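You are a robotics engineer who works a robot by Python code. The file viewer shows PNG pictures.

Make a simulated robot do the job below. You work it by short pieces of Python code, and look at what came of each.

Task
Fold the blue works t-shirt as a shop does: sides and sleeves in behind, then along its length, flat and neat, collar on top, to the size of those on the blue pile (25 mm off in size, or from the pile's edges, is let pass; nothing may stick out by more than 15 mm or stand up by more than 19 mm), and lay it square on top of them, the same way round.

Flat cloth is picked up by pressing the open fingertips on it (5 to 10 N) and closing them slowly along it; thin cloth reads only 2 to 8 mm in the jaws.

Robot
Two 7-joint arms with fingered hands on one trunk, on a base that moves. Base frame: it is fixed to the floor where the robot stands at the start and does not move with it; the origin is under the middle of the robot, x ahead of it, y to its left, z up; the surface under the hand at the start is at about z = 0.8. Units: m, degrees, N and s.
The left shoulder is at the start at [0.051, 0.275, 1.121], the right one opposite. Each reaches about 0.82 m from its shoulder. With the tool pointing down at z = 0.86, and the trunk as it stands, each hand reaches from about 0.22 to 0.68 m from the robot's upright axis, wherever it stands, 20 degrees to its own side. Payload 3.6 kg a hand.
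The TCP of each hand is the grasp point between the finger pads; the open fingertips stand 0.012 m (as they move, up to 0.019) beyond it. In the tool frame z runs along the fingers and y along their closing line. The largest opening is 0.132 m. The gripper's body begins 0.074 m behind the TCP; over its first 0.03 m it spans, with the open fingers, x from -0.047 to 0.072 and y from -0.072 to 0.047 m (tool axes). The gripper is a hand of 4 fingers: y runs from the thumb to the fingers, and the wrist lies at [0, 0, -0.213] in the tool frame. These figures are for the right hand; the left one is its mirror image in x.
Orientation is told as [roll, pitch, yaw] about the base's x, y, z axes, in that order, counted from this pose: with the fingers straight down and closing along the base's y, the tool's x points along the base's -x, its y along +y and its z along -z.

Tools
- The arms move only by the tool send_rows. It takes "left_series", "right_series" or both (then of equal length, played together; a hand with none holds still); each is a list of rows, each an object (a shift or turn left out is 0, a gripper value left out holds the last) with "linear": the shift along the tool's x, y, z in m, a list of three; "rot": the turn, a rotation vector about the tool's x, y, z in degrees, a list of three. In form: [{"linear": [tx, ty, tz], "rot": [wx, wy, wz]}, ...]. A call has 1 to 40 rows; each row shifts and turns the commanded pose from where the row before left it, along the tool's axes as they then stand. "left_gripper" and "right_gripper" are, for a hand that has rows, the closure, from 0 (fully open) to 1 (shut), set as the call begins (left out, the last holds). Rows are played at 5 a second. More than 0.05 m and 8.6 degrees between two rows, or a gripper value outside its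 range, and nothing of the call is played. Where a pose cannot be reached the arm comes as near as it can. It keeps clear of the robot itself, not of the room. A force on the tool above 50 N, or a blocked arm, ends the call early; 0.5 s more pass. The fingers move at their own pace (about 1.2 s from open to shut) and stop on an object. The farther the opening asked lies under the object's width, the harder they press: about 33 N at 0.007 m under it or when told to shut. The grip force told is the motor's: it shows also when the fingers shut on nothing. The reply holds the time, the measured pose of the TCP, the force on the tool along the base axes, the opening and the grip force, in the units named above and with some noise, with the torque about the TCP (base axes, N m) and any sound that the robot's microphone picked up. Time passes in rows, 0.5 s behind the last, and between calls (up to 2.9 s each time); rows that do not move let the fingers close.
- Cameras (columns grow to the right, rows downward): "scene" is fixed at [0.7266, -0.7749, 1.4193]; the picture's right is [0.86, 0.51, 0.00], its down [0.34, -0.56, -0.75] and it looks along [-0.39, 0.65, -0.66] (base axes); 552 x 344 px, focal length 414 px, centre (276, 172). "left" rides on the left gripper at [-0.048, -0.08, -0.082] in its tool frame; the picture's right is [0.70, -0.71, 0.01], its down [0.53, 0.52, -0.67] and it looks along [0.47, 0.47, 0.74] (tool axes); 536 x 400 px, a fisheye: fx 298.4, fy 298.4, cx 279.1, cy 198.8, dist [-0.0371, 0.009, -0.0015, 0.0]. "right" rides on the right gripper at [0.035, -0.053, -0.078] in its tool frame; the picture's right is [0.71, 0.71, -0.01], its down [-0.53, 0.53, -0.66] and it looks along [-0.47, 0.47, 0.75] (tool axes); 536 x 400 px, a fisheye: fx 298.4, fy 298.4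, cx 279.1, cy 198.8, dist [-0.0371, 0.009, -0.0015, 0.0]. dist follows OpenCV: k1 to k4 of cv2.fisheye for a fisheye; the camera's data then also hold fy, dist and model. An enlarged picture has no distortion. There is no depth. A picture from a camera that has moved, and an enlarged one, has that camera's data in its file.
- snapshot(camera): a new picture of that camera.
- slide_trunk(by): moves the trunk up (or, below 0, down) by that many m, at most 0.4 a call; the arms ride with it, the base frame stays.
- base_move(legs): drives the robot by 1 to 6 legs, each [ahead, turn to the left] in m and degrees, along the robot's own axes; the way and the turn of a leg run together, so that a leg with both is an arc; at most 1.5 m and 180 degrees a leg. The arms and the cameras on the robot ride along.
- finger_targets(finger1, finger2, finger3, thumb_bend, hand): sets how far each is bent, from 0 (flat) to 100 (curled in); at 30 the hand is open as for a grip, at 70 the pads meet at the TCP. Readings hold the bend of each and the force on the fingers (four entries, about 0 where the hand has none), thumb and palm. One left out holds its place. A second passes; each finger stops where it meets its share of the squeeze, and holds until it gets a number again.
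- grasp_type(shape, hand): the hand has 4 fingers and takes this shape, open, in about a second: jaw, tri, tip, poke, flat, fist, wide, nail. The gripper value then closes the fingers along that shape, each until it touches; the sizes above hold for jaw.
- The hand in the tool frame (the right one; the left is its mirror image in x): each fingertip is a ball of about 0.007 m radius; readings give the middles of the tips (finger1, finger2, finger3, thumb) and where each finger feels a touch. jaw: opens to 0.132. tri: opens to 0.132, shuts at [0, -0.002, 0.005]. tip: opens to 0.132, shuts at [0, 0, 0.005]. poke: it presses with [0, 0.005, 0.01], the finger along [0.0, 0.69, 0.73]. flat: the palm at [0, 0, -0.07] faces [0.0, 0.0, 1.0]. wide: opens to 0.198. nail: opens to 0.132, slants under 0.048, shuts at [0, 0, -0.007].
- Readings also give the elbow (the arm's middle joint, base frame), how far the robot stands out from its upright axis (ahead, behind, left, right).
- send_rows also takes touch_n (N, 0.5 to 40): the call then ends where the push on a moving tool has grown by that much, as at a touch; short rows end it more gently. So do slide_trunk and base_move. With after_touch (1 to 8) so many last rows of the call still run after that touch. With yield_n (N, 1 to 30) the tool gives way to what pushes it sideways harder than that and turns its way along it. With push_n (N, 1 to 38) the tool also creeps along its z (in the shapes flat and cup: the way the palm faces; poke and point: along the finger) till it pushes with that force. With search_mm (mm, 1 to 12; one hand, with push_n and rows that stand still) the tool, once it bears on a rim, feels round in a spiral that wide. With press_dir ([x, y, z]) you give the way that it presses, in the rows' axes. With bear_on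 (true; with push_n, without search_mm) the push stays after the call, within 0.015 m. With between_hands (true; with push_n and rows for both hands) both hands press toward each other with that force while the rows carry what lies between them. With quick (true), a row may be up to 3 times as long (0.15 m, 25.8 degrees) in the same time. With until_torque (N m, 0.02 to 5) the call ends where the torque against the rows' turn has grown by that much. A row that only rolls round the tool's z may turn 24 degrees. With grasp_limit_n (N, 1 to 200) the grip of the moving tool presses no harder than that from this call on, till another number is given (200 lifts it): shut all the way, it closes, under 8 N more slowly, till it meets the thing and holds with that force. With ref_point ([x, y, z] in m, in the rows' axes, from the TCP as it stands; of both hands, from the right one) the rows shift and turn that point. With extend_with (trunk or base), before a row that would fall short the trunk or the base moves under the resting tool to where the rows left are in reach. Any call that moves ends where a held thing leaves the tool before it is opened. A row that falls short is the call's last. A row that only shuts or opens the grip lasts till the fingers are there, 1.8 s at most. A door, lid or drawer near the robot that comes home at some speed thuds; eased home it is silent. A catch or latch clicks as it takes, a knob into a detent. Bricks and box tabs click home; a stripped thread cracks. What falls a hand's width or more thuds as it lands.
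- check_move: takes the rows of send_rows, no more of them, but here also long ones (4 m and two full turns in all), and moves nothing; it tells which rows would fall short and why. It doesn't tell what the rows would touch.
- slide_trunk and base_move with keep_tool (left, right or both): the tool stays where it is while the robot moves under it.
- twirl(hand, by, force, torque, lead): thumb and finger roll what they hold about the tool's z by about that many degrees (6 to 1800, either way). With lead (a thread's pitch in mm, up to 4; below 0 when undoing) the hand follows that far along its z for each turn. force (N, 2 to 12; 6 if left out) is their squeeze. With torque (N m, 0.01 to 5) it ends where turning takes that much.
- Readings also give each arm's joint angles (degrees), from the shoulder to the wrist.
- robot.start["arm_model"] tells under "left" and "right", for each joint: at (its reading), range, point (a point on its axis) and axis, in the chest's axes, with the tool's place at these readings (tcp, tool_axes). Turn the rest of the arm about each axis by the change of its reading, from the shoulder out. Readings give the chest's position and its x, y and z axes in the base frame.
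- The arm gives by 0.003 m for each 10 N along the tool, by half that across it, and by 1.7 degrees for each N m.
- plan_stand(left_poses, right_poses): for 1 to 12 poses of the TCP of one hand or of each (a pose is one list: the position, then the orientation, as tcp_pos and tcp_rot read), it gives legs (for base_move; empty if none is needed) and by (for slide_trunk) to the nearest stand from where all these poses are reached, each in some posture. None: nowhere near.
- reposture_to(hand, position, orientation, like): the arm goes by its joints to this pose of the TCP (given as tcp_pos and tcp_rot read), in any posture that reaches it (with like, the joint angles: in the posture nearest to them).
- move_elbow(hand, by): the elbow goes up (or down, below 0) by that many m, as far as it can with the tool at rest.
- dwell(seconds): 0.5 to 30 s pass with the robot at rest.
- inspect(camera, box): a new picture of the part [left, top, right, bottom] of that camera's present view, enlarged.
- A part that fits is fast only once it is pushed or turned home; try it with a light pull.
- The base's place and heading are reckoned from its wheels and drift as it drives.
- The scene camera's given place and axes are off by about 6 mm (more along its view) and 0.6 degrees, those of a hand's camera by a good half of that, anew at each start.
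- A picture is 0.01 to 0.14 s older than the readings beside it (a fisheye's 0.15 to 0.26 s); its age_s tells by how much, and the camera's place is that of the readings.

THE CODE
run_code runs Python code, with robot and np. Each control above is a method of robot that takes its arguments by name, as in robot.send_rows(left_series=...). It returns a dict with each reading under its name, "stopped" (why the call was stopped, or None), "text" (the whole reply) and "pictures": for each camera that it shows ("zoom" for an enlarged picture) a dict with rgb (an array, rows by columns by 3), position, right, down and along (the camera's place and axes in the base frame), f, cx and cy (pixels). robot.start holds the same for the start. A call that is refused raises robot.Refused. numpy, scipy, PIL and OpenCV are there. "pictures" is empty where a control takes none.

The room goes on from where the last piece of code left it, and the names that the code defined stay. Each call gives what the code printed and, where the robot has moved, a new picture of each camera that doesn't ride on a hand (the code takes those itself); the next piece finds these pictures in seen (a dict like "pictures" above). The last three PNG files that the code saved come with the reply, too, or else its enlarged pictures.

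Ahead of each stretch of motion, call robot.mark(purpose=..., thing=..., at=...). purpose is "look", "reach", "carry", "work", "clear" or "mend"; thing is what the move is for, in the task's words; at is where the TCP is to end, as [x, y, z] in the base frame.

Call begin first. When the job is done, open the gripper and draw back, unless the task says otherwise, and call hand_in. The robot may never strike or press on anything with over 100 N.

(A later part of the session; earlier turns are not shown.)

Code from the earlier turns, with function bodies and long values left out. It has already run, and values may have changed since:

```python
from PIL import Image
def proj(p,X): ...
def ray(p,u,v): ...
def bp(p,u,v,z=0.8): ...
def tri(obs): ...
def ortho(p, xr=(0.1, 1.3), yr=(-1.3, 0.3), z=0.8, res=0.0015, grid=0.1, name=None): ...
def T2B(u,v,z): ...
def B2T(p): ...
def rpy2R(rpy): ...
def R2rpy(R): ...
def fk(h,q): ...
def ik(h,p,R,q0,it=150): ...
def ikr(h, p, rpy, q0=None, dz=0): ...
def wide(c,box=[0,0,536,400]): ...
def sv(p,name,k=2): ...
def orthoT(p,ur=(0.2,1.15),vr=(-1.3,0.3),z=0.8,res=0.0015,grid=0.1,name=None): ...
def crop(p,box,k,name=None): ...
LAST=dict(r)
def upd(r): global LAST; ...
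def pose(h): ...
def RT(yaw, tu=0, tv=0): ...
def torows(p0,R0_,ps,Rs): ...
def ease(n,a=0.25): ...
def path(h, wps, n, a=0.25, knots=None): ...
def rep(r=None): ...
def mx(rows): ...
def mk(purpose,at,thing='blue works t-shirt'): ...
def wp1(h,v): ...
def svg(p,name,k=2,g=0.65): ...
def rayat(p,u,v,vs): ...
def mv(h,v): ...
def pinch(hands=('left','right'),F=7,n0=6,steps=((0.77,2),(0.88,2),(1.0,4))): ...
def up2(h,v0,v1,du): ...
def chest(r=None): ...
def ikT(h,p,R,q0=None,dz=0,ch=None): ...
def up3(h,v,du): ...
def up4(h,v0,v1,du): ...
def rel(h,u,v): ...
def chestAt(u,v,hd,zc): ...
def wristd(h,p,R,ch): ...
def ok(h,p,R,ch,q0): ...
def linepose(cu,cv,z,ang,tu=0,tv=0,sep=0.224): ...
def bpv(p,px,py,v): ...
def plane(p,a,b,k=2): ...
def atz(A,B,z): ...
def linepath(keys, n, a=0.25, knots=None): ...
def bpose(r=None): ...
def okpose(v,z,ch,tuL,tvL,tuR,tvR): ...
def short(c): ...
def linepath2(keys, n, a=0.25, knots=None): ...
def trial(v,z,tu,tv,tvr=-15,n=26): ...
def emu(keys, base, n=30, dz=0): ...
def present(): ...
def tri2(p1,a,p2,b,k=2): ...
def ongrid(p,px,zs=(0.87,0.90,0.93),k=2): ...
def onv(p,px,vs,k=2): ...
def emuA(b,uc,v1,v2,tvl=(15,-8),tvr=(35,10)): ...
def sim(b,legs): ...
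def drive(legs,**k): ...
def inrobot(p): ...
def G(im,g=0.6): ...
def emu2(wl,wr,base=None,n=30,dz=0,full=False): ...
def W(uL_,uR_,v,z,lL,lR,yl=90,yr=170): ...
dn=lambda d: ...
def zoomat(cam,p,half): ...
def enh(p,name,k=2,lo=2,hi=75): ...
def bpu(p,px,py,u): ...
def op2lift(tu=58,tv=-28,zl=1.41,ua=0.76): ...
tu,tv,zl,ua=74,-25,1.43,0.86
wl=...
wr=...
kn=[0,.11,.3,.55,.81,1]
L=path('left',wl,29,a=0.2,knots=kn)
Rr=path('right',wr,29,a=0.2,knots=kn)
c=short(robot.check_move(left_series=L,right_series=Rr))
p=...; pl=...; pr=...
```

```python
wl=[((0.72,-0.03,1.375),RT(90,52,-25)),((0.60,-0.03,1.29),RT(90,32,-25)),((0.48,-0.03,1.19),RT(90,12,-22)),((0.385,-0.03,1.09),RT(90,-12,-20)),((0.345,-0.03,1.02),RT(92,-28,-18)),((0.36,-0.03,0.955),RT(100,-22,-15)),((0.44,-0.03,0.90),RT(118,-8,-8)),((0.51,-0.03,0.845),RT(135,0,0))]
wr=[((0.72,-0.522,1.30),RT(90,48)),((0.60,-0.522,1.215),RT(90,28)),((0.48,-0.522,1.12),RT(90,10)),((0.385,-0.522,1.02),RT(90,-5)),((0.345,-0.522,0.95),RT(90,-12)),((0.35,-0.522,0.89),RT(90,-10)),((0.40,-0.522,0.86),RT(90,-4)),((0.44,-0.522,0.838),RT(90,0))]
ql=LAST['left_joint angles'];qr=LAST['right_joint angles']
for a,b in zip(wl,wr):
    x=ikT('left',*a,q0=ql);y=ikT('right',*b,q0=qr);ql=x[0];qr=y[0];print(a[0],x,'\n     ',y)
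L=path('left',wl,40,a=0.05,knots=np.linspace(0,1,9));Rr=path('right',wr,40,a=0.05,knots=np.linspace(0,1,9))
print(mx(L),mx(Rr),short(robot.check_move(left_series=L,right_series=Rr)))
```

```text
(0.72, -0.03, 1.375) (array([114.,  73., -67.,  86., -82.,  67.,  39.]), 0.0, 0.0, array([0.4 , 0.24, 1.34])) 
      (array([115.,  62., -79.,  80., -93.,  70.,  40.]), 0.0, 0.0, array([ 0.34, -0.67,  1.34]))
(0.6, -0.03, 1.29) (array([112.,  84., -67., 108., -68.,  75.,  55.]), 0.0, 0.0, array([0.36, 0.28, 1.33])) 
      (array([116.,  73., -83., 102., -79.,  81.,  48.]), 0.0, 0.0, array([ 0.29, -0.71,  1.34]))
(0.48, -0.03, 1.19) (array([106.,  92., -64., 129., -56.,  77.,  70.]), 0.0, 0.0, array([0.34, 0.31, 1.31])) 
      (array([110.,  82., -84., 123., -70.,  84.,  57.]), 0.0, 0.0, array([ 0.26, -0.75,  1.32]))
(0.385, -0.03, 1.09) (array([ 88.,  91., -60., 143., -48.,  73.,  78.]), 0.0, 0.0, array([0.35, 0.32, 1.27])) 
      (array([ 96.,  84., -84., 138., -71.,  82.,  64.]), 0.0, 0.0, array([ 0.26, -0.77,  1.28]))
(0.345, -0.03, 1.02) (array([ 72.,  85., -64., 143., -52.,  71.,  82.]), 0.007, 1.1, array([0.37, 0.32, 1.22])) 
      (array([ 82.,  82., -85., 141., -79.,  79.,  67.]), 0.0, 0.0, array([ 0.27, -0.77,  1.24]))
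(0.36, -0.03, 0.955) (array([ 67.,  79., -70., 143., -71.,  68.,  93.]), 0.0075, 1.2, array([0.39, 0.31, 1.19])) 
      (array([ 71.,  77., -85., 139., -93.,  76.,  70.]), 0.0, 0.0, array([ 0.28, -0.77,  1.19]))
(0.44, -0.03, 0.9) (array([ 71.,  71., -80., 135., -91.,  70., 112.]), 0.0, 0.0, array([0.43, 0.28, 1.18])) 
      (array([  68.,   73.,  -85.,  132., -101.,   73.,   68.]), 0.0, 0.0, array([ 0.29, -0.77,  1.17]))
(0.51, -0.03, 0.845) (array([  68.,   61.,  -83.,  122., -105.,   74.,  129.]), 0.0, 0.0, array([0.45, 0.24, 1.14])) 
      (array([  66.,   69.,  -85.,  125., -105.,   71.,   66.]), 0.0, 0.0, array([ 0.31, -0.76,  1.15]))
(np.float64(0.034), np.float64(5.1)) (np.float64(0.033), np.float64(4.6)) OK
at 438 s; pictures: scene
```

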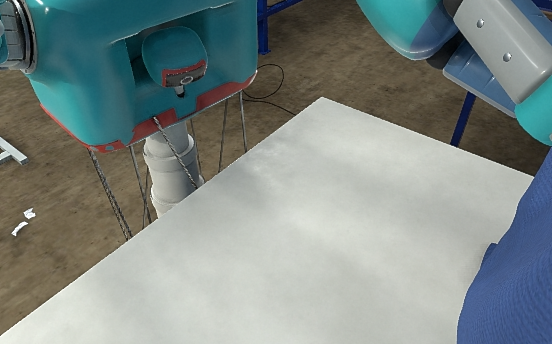

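```python
def shots(k=('s','l','r')):
    global p,pl,pr
    p=robot.snapshot(camera='scene')['pictures']['scene']
    pl=robot.snapshot(camera='left')['pictures']['left']
    pr=robot.snapshot(camera='right')['pictures']['right']
    for n,q in (('s',p),('l',pl),('r',pr)):
        if n in k: svg(q,n+'.png')
def go2(wl,wr,n,purpose,a=0.25,knots=None,**kw):
    ser={}
    if wl: ser['left_series']=path('left',wl,n,a=a,knots=knots)
    if wr: ser['right_series']=path('right',wr,n,a=a,knots=knots)
    c=short(robot.check_move(**ser));print([mx(s) for s in ser.values()],c)
    if c!='OK': return False
    mk(purpose,(wl or wr)[-1][0])
    upd(robot.send_rows(**ser,**kw));rep();return True
WL,WR=wl,wr
if go2(WL[:2],WR[:2],13,'work',knots=[0,.5,1]): shots()
```

```text
[(np.float64(0.031), np.float64(4.5)), (np.float64(0.031), np.float64(4.5))] OK
t 441.9 stopped None
left [ 0.5995 -0.0307  1.2885] rot [-34.6, 20.9, 68.8] F [-0.4 -0.8  0.1] open 0.0 grip 32.9 q [113.  85. -68. 109. -68.  75.  56.]
right [ 0.6009 -0.5218  1.2128] rot [-28.0, 0.0, 82.5] F [-0.   0.1 -0.5] open 0.0 grip 32.7 q [111.  72. -76. 102. -82.  84.  49.]
at 443 s; pictures: scene, s.png, l.png, r.png
```

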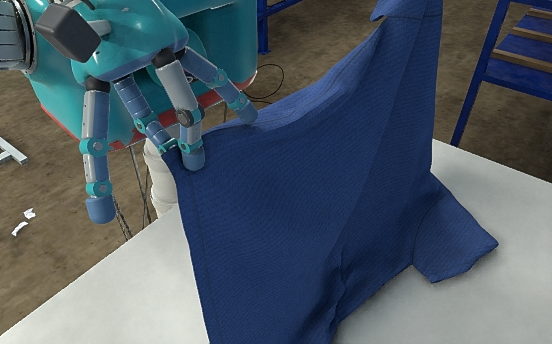

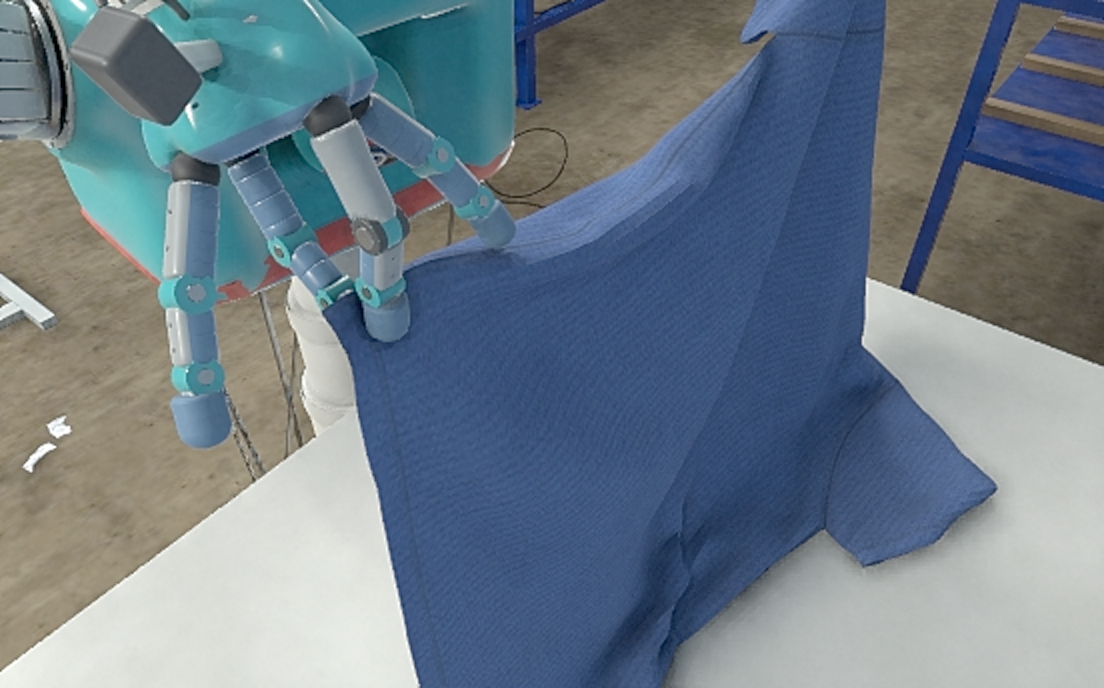

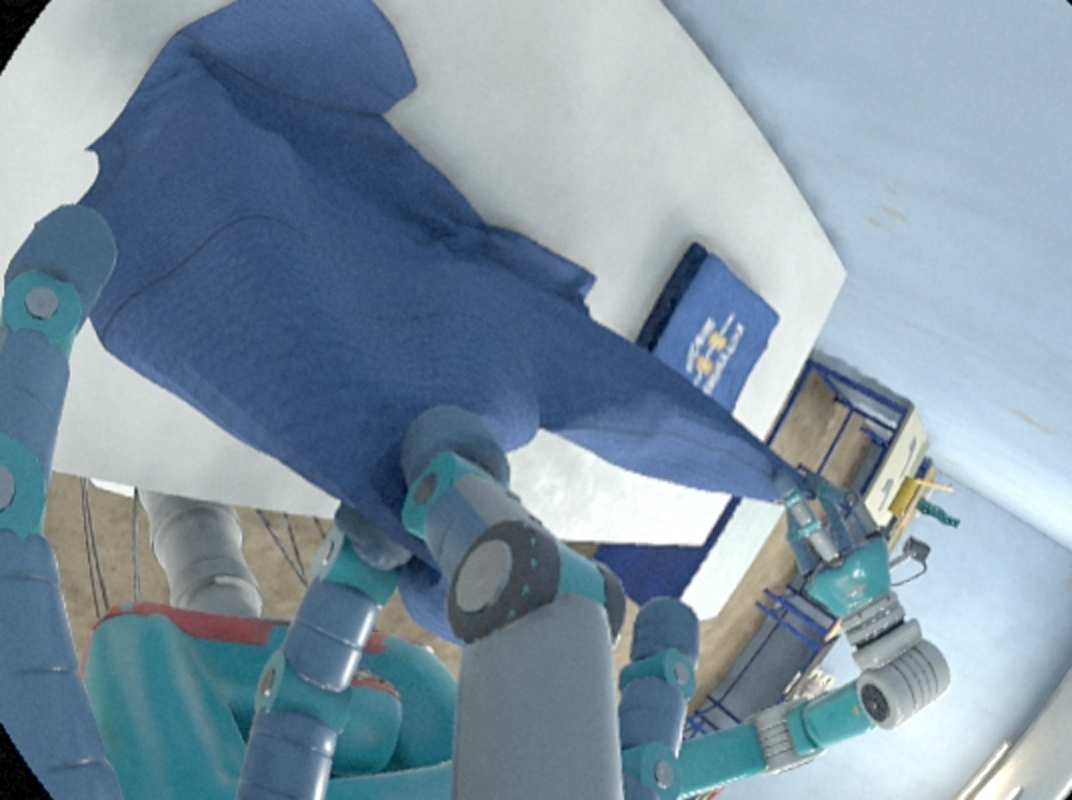

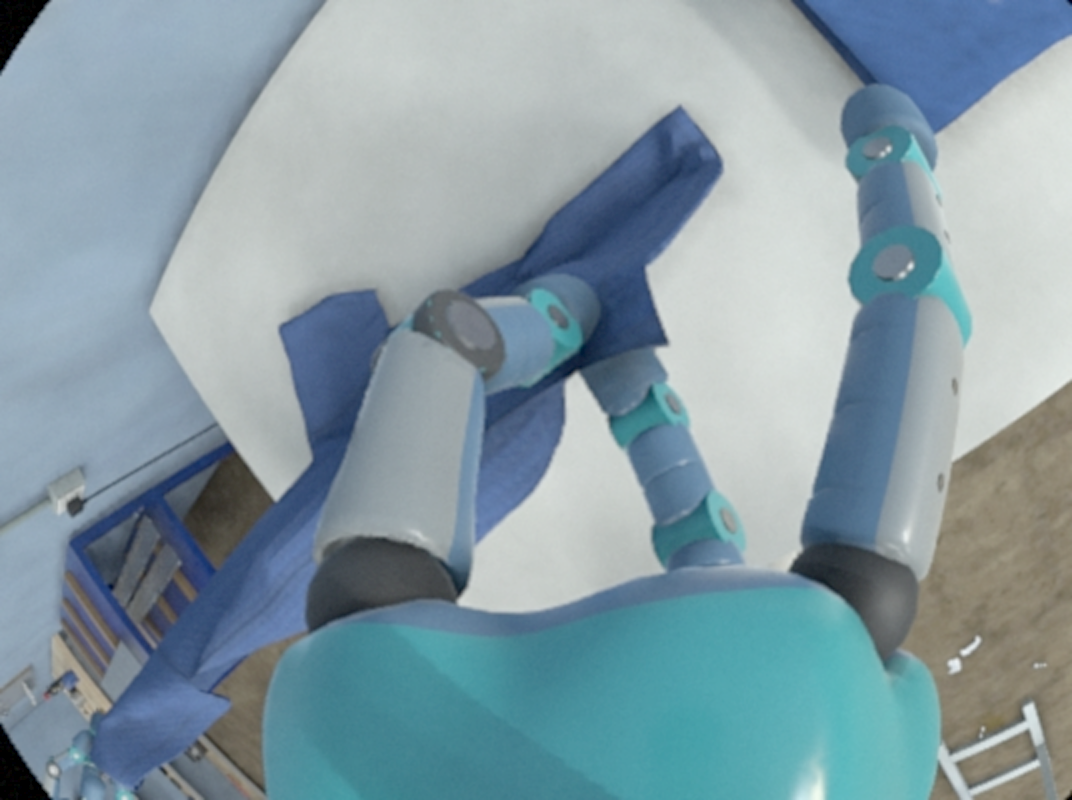

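```python
for nm,(x,y) in dict(tip=(997,488),cuff=(866,565),arm=(826,528),sh=(896,380),side=(680,642)).items():
    print(nm,B2T(bp(p,x/2,y/2,0.803)).round(3))
print('hem',B2T(bp(pr,340,54,0.803)).round(3),tri2(pr,(680,108),pl,(595,277)), tri2(p,(997,488),pr,(281,326)),tri2(p,(866,565),pl,(416,86)))
a=orthoT(p,ur=(0.5,0.95),vr=(-0.6,0.2),z=0.803,res=0.001,grid=0.05);Image.fromarray(G(a)).save('o.png')
b=orthoT(pl,ur=(0.5,0.95),vr=(-0.6,0.2),z=0.803,res=0.001,grid=0.05);Image.fromarray(G(b)).save('o2.png')
z1=wide('right',[240,30,390,180]);svg(z1,'a.png',k=1.5)
```

```text
tip [ 0.842 -0.026  0.803]
cuff [ 0.777 -0.184  0.803]
arm [ 0.734 -0.168  0.803]
sh [0.712 0.061 0.803]
side [ 0.688 -0.345  0.803]
hem [ 0.702 -0.566  0.803] (array([ 0.699, -0.565,  0.795]), np.float64(0.009)) (array([ 0.839, -0.073,  0.837]), np.float64(0.016)) (array([ 0.777, -0.191,  0.812]), np.float64(0.001))
at 443 s; pictures: o.png, o2.png, a.png
```

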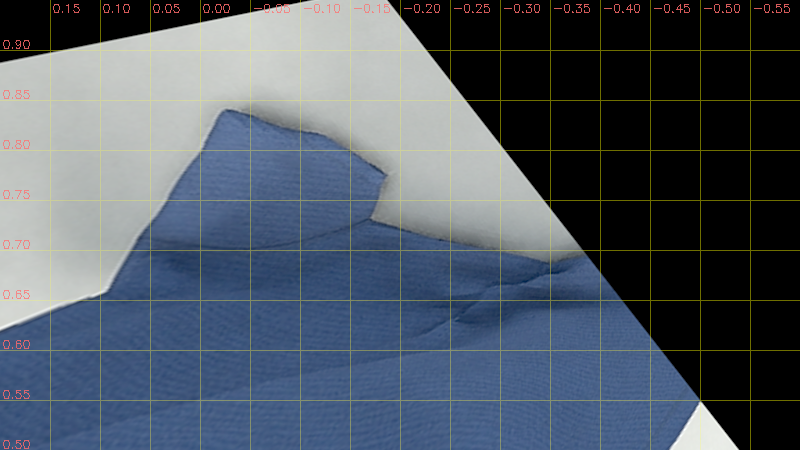

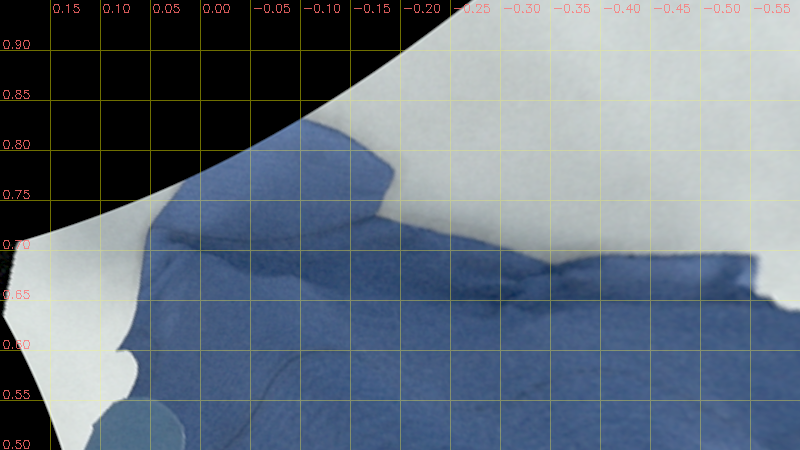

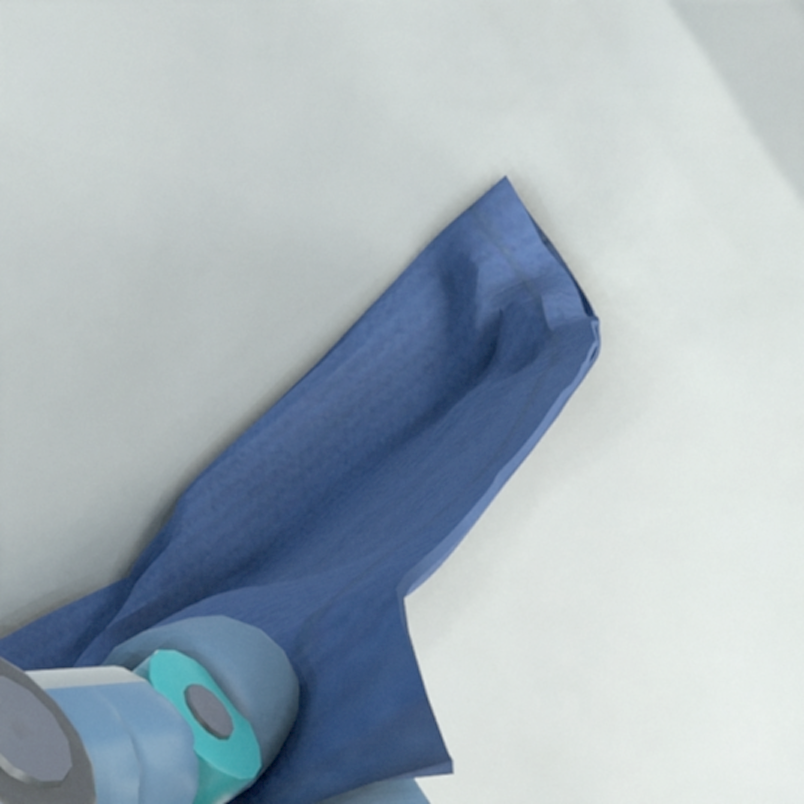

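```python
wl=[((0.50,-0.024,1.195),RT(90,14,-22)),((0.41,-0.02,1.105),RT(90,-8,-20)),((0.358,-0.018,1.04),RT(92,-26,-18)),((0.348,-0.018,0.985),RT(95,-30,-16))]
wr=[((0.50,-0.522,1.112),RT(90,12)),((0.40,-0.522,1.015),RT(90,-6)),((0.335,-0.522,0.945),RT(90,-18)),((0.315,-0.522,0.897),RT(90,-22))]
if go2(wl,wr,20,'work',knots=[0,.33,.64,.86,1]):
    shots()
```

```text
[(np.float64(0.028), np.float64(5.7)), (np.float64(0.03), np.float64(3.9))] OK
t 447.9 stopped None
left [ 0.3501 -0.0209  0.9838] rot [32.3, 11.7, 95.1] F [0.1 0.1 0.2] open 0.0 grip 32.9 q [ 86.  85. -89. 142. -54.  64.  76.]
right [ 0.3169 -0.5246  0.8954] rot [22.2, 0.4, 82.7] F [0.1 0.  0. ] open 0.0 grip 32.8 q [ 80.  76. -97. 137. -81.  75.  65.]
at 448 s; pictures: scene, s.png, l.png, r.png
```

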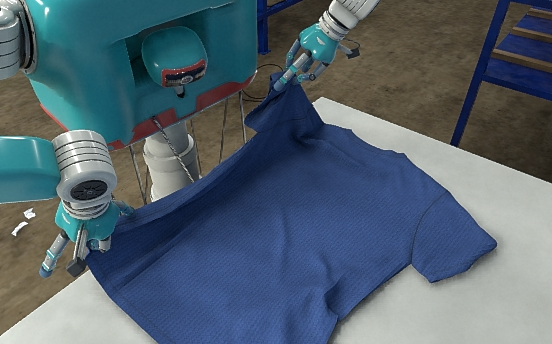

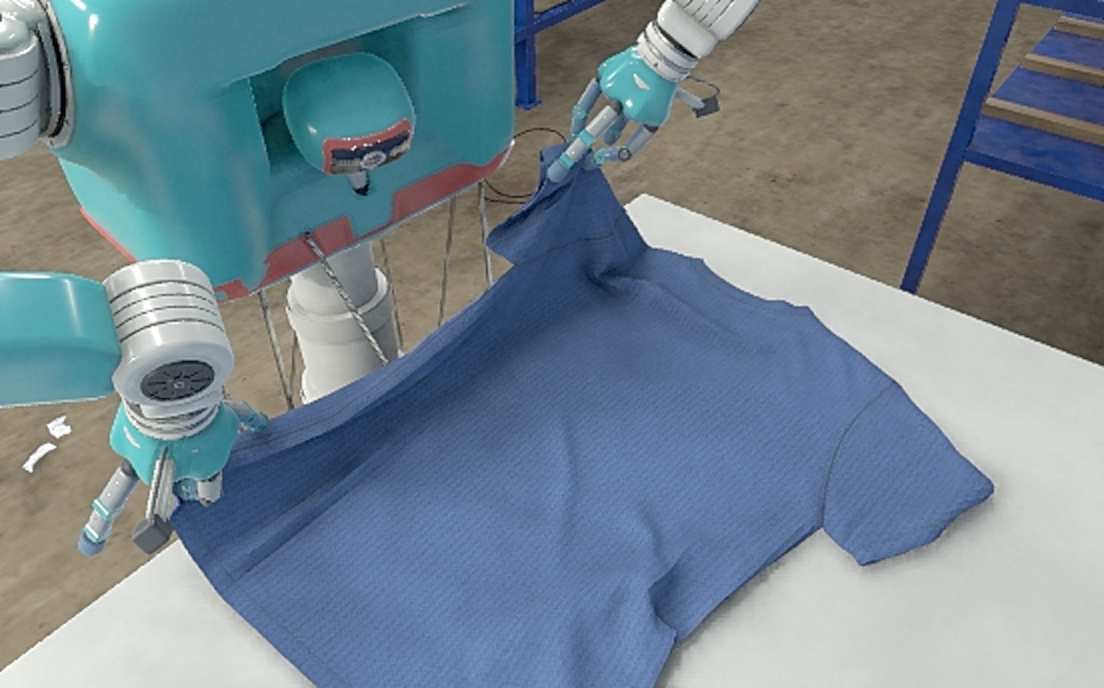

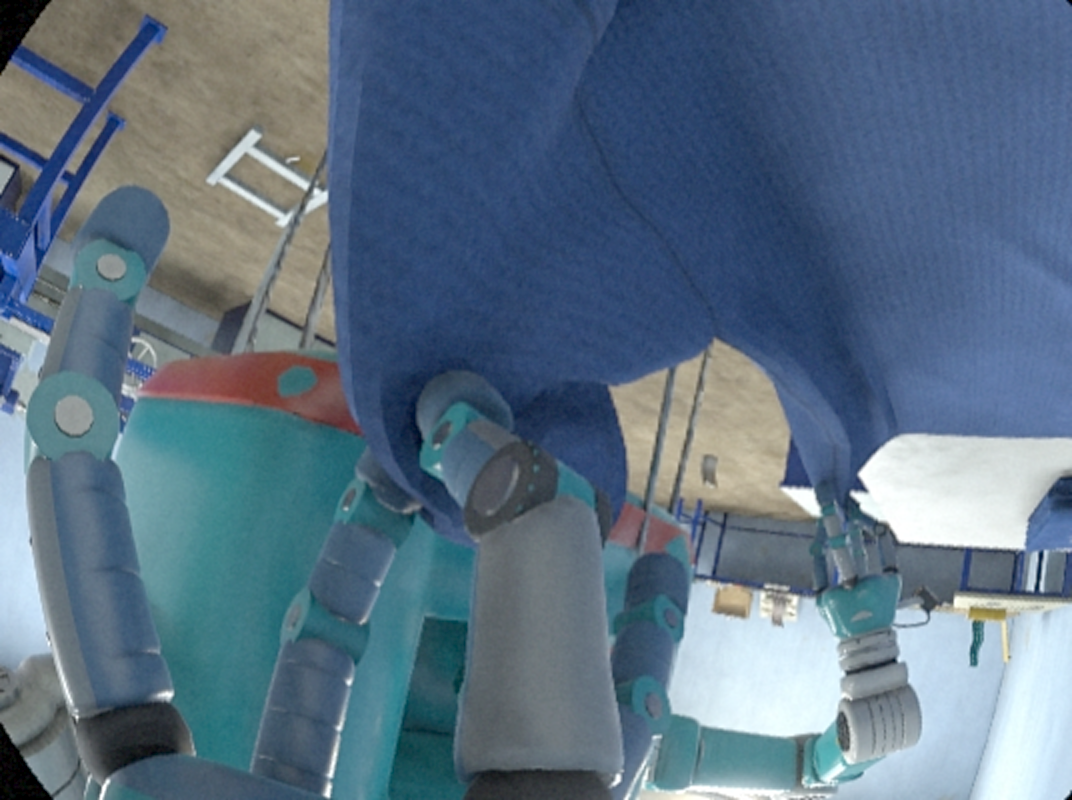

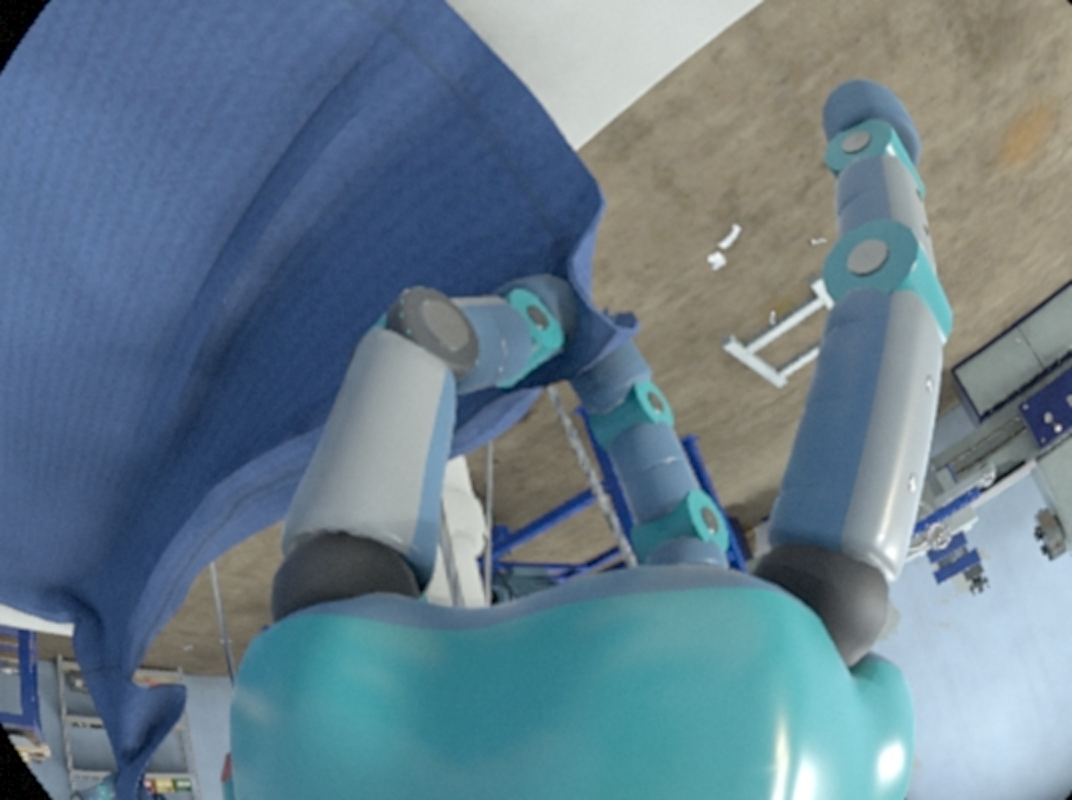

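```python
a=orthoT(p,ur=(0.22,0.92),vr=(-0.65,0.25),z=0.803,res=0.001,grid=0.05);Image.fromarray(G(a)).save('o.png')
for nm,(x,y) in dict(c1=(700,259),c2=(806,306),tip=(993,488),cuff=(862,565),arm=(824,526),sh=(895,380),side=(678,640),h1=(230,604),h2=(318,686),nsh=(648,246)).items():
    print(nm,B2T(bp(p,x/2,y/2,0.803)).round(3))
z1=wide('scene',[200,50,400,175]);svg(z1,'a.png',k=2)
z1=wide('scene',[60,150,260,275]);svg(z1,'b.png',k=2)
```

```text
c1 [0.431 0.126 0.803]
c2 [0.58  0.12  0.803]
tip [ 0.839 -0.028  0.803]
cuff [ 0.775 -0.186  0.803]
arm [ 0.731 -0.167  0.803]
sh [0.711 0.06  0.803]
side [ 0.686 -0.344  0.803]
h1 [ 0.375 -0.546  0.803]
h2 [ 0.488 -0.547  0.803]
nsh [0.362 0.11  0.803]
at 448 s; pictures: o.png, a.png, b.png
```

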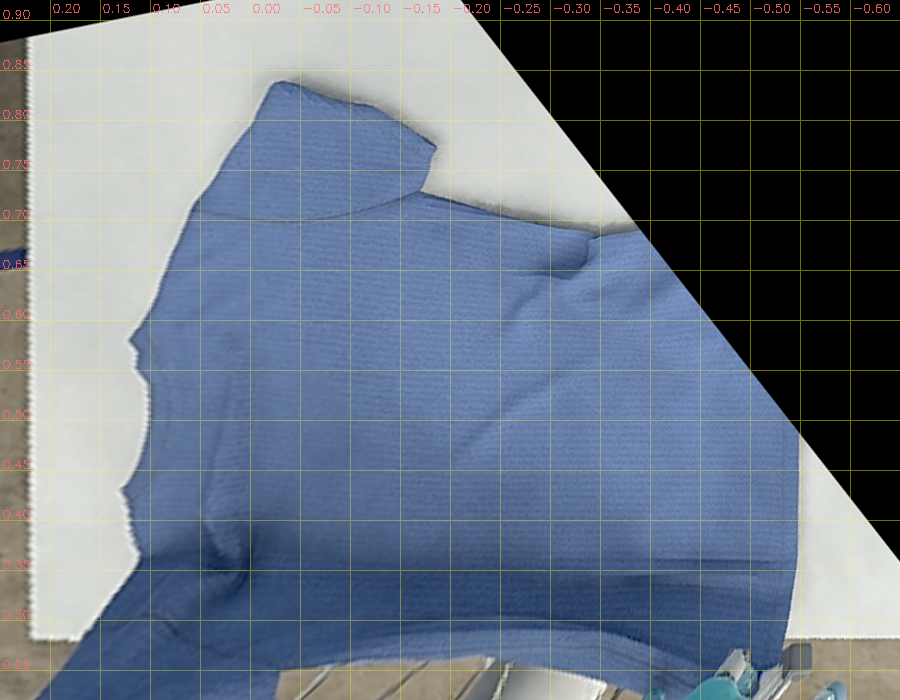

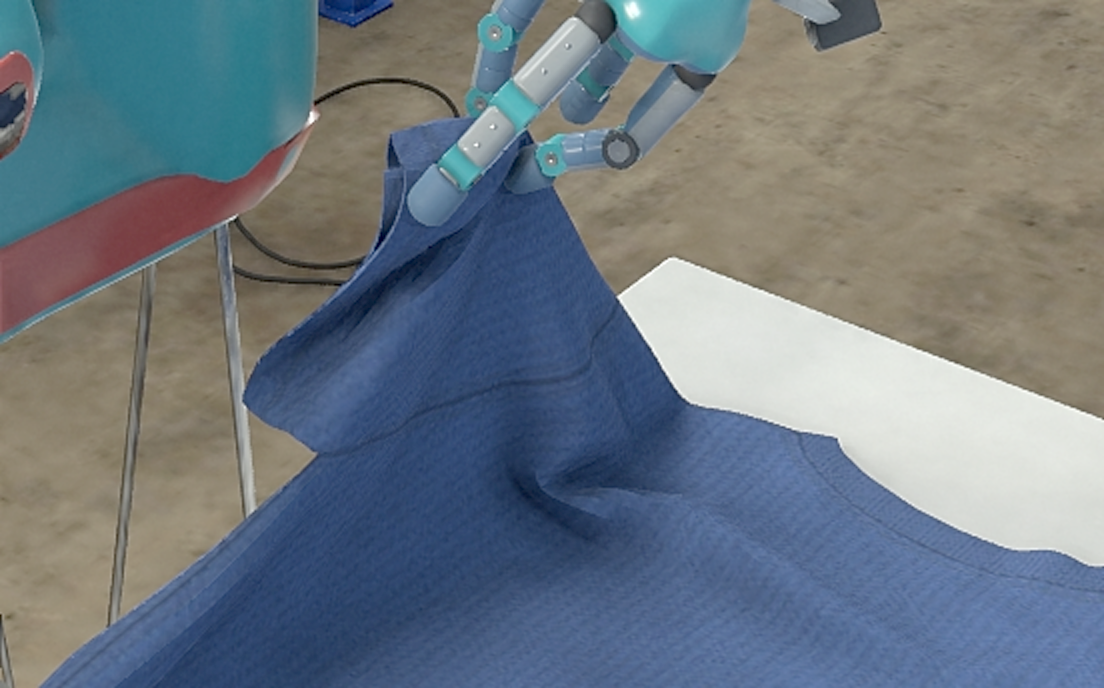

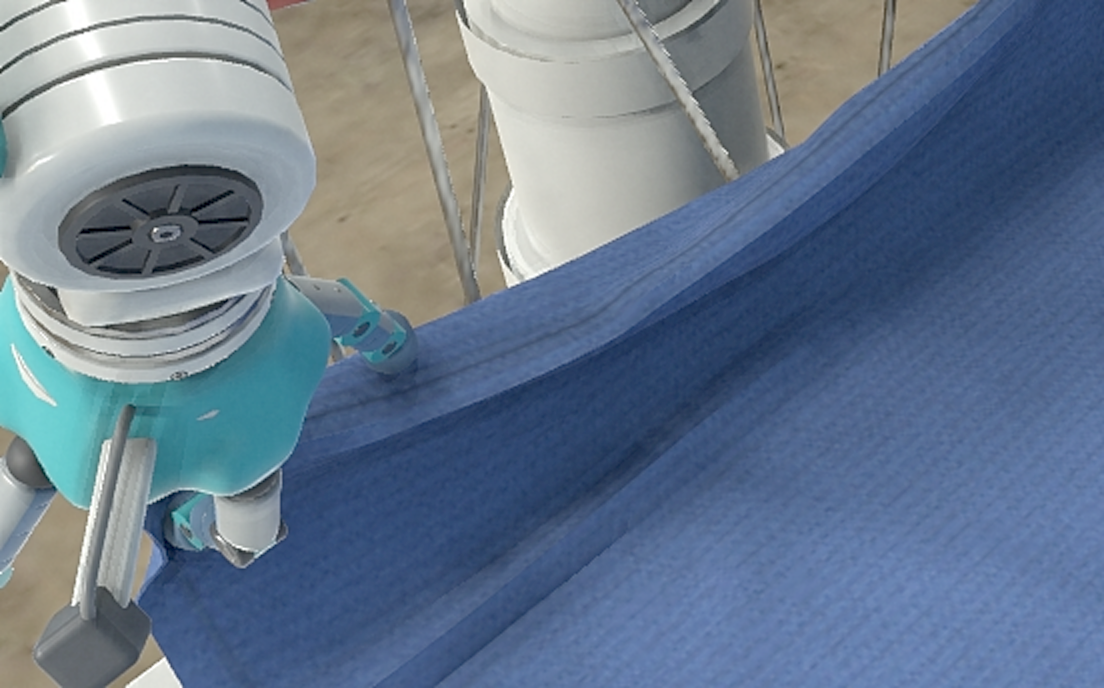

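```python
wl=[((0.378,-0.022,0.945),RT(105,-28,-18)),((0.44,-0.032,0.895),RT(122,-26,-20)),((0.50,-0.041,0.86),RT(135,-24,-22))]
wr=[((0.319,-0.524,0.867),RT(90,-24,4)),((0.345,-0.528,0.852),RT(88,-26,8)),((0.378,-0.533,0.845),RT(86,-26,10))]
if go2(wl,wr,14,'work',knots=[0,.28,.65,1]):
    shots()
```

```text
[(np.float64(0.021), np.float64(4.2)), (np.float64(0.009), np.float64(1.6))] OK
t 451.5 stopped None
left [ 0.5012 -0.0395  0.8604] rot [32.0, -2.5, 132.0] F [-0.1  0.2 -0.1] open 0.0 grip 33.0 q [ 77.  67. -97. 108. -58.  56.  94.]
right [ 0.3777 -0.5327  0.8457] rot [26.8, -7.4, 75.1] F [-0.3  0.2  0. ] open 0.0 grip 32.7 q [ 73.  71. -95. 116. -72.  70.  49.]
at 452 s; pictures: scene, s.png, l.png, r.png
```

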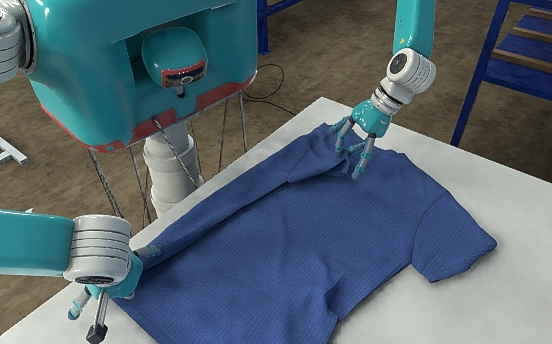

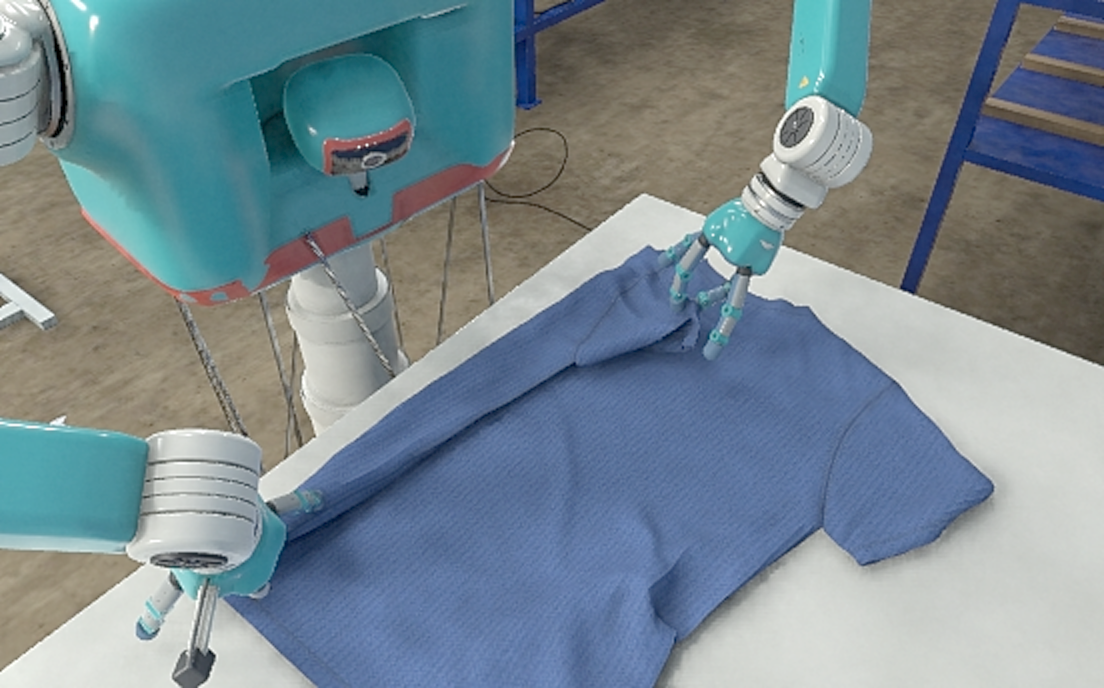

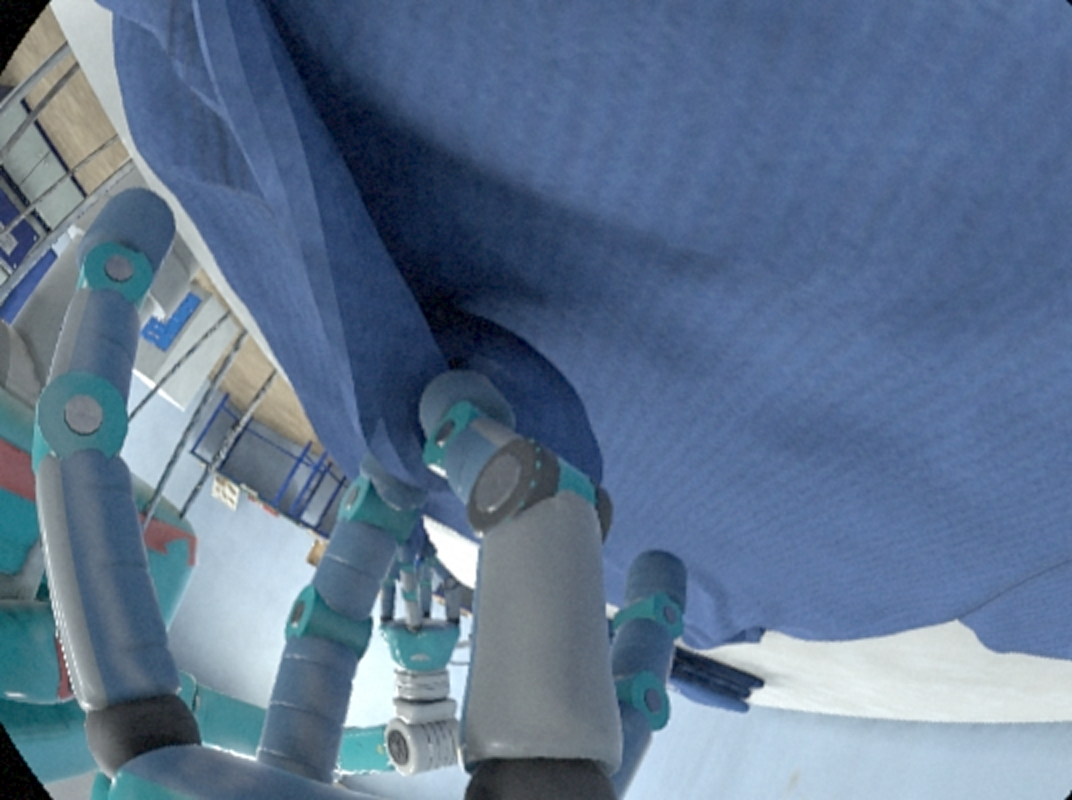

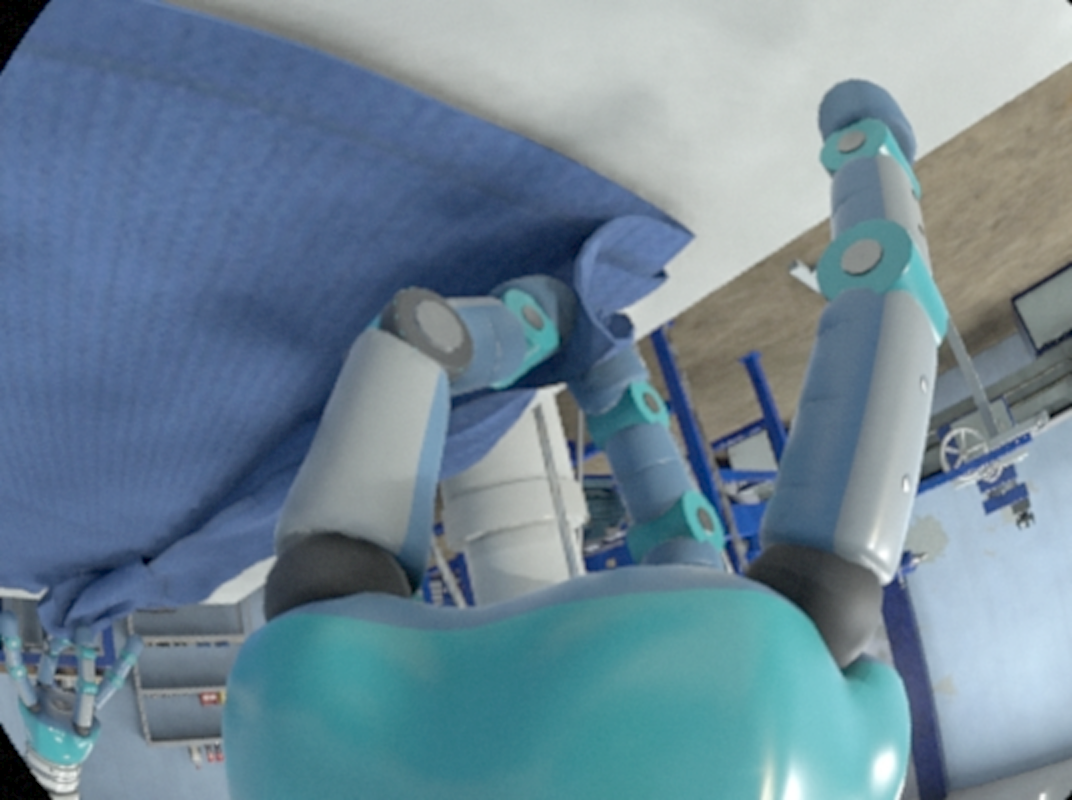

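```python
z1=wide('scene',[260,100,400,200]);svg(z1,'a.png',k=2,g=0.55)
z2=wide('right',[0,260,110,370]);svg(z2,'b.png',k=2,g=0.55)
a=orthoT(p,ur=(0.25,0.9),vr=(-0.65,0.25),z=0.812,res=0.001,grid=0.05);Image.fromarray(G(a)).save('o.png')
```

```text
at 452 s; pictures: a.png, b.png, o.png
```

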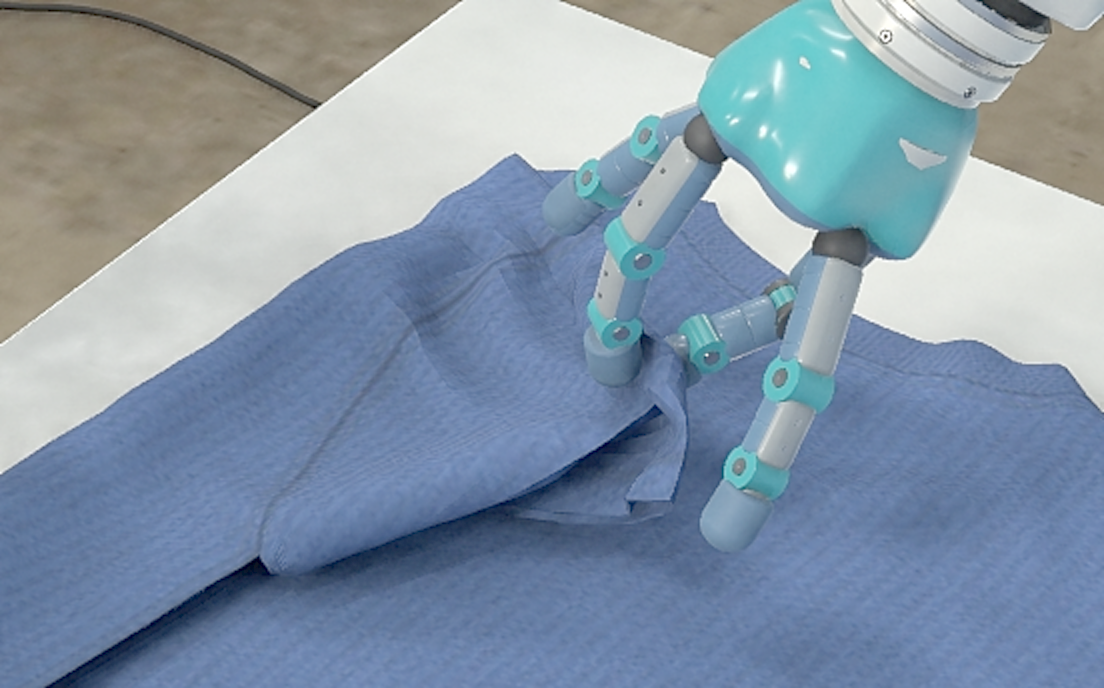

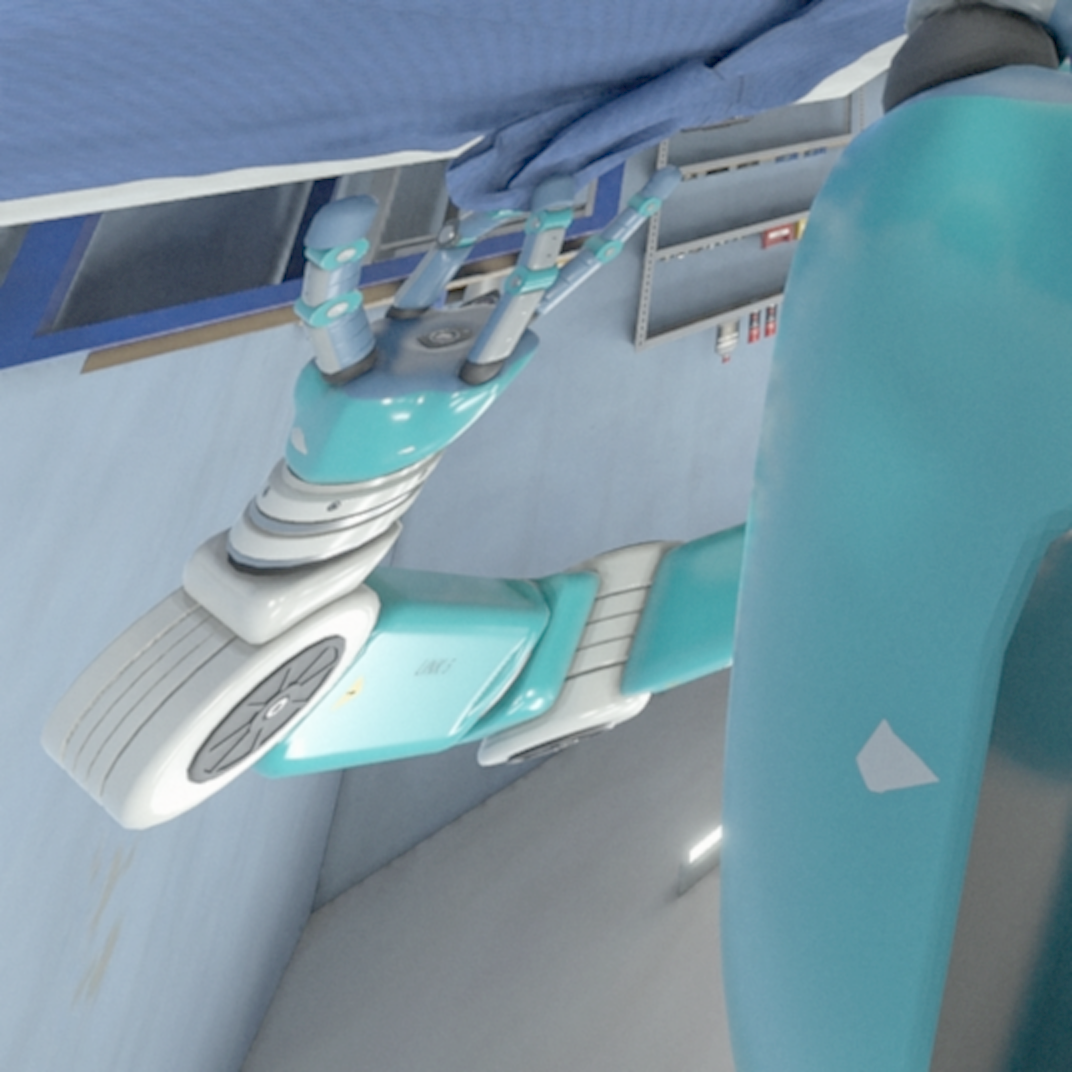

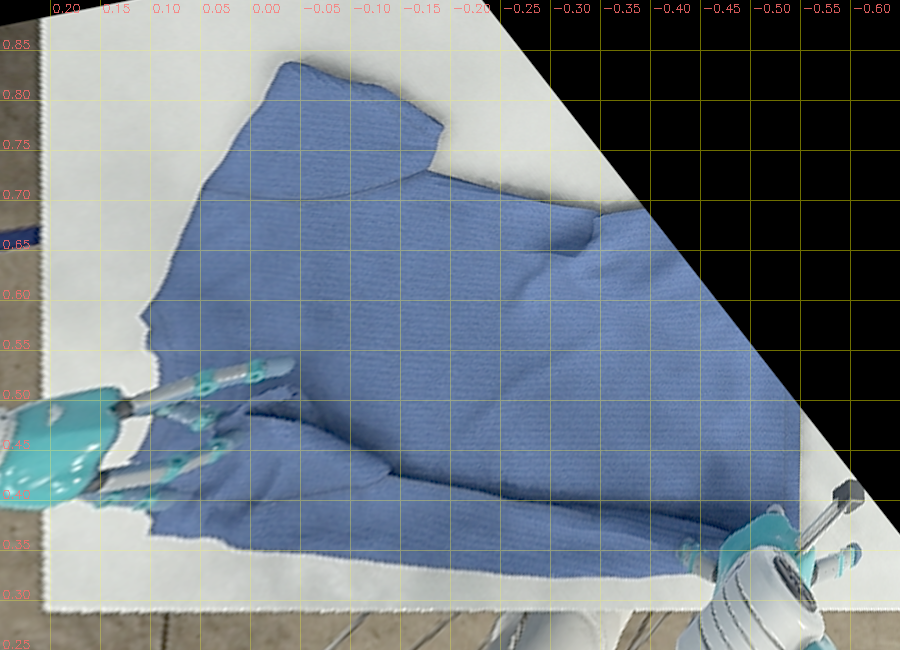

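```python
print('hem fold',B2T(bp(pr,346,118,0.803)).round(3))
wl=[((0.53,-0.04,0.905),RT(137,-26,-22)),((0.582,-0.042,0.93),RT(140,-28,-22))]
wr=[((0.40,-0.531,0.865),RT(86,-26,10)),((0.432,-0.528,0.877),RT(84,-26,10))]
if go2(wl,wr,8,'mend',knots=[0,.5,1]):
    shots(('s',))
    z1=wide('scene',[260,90,420,200]);svg(z1,'a.png',k=2,g=0.55)
    z2=wide('right',[0,250,130,380]);svg(z2,'b.png',k=2,g=0.55)
```

```text
hem fold [ 0.325 -0.551  0.803]
[(np.float64(0.02), np.float64(1.4)), (np.float64(0.012), np.float64(0.7))] OK
t 453.7 stopped None
left [ 0.5816 -0.0427  0.9311] rot [34.2, -8.2, 135.6] F [-0.2  0.1 -0.3] open 0.0 grip 33.3 q [ 83.  61. -92.  87. -46.  75.  92.]
right [ 0.4326 -0.5276  0.8772] rot [27.0, -6.4, 72.7] F [-0.2  0.1  0. ] open 0.0 grip 33.3 q [ 79.  67. -94. 106. -65.  76.  48.]
at 454 s; pictures: scene, s.png, a.png, b.png
```

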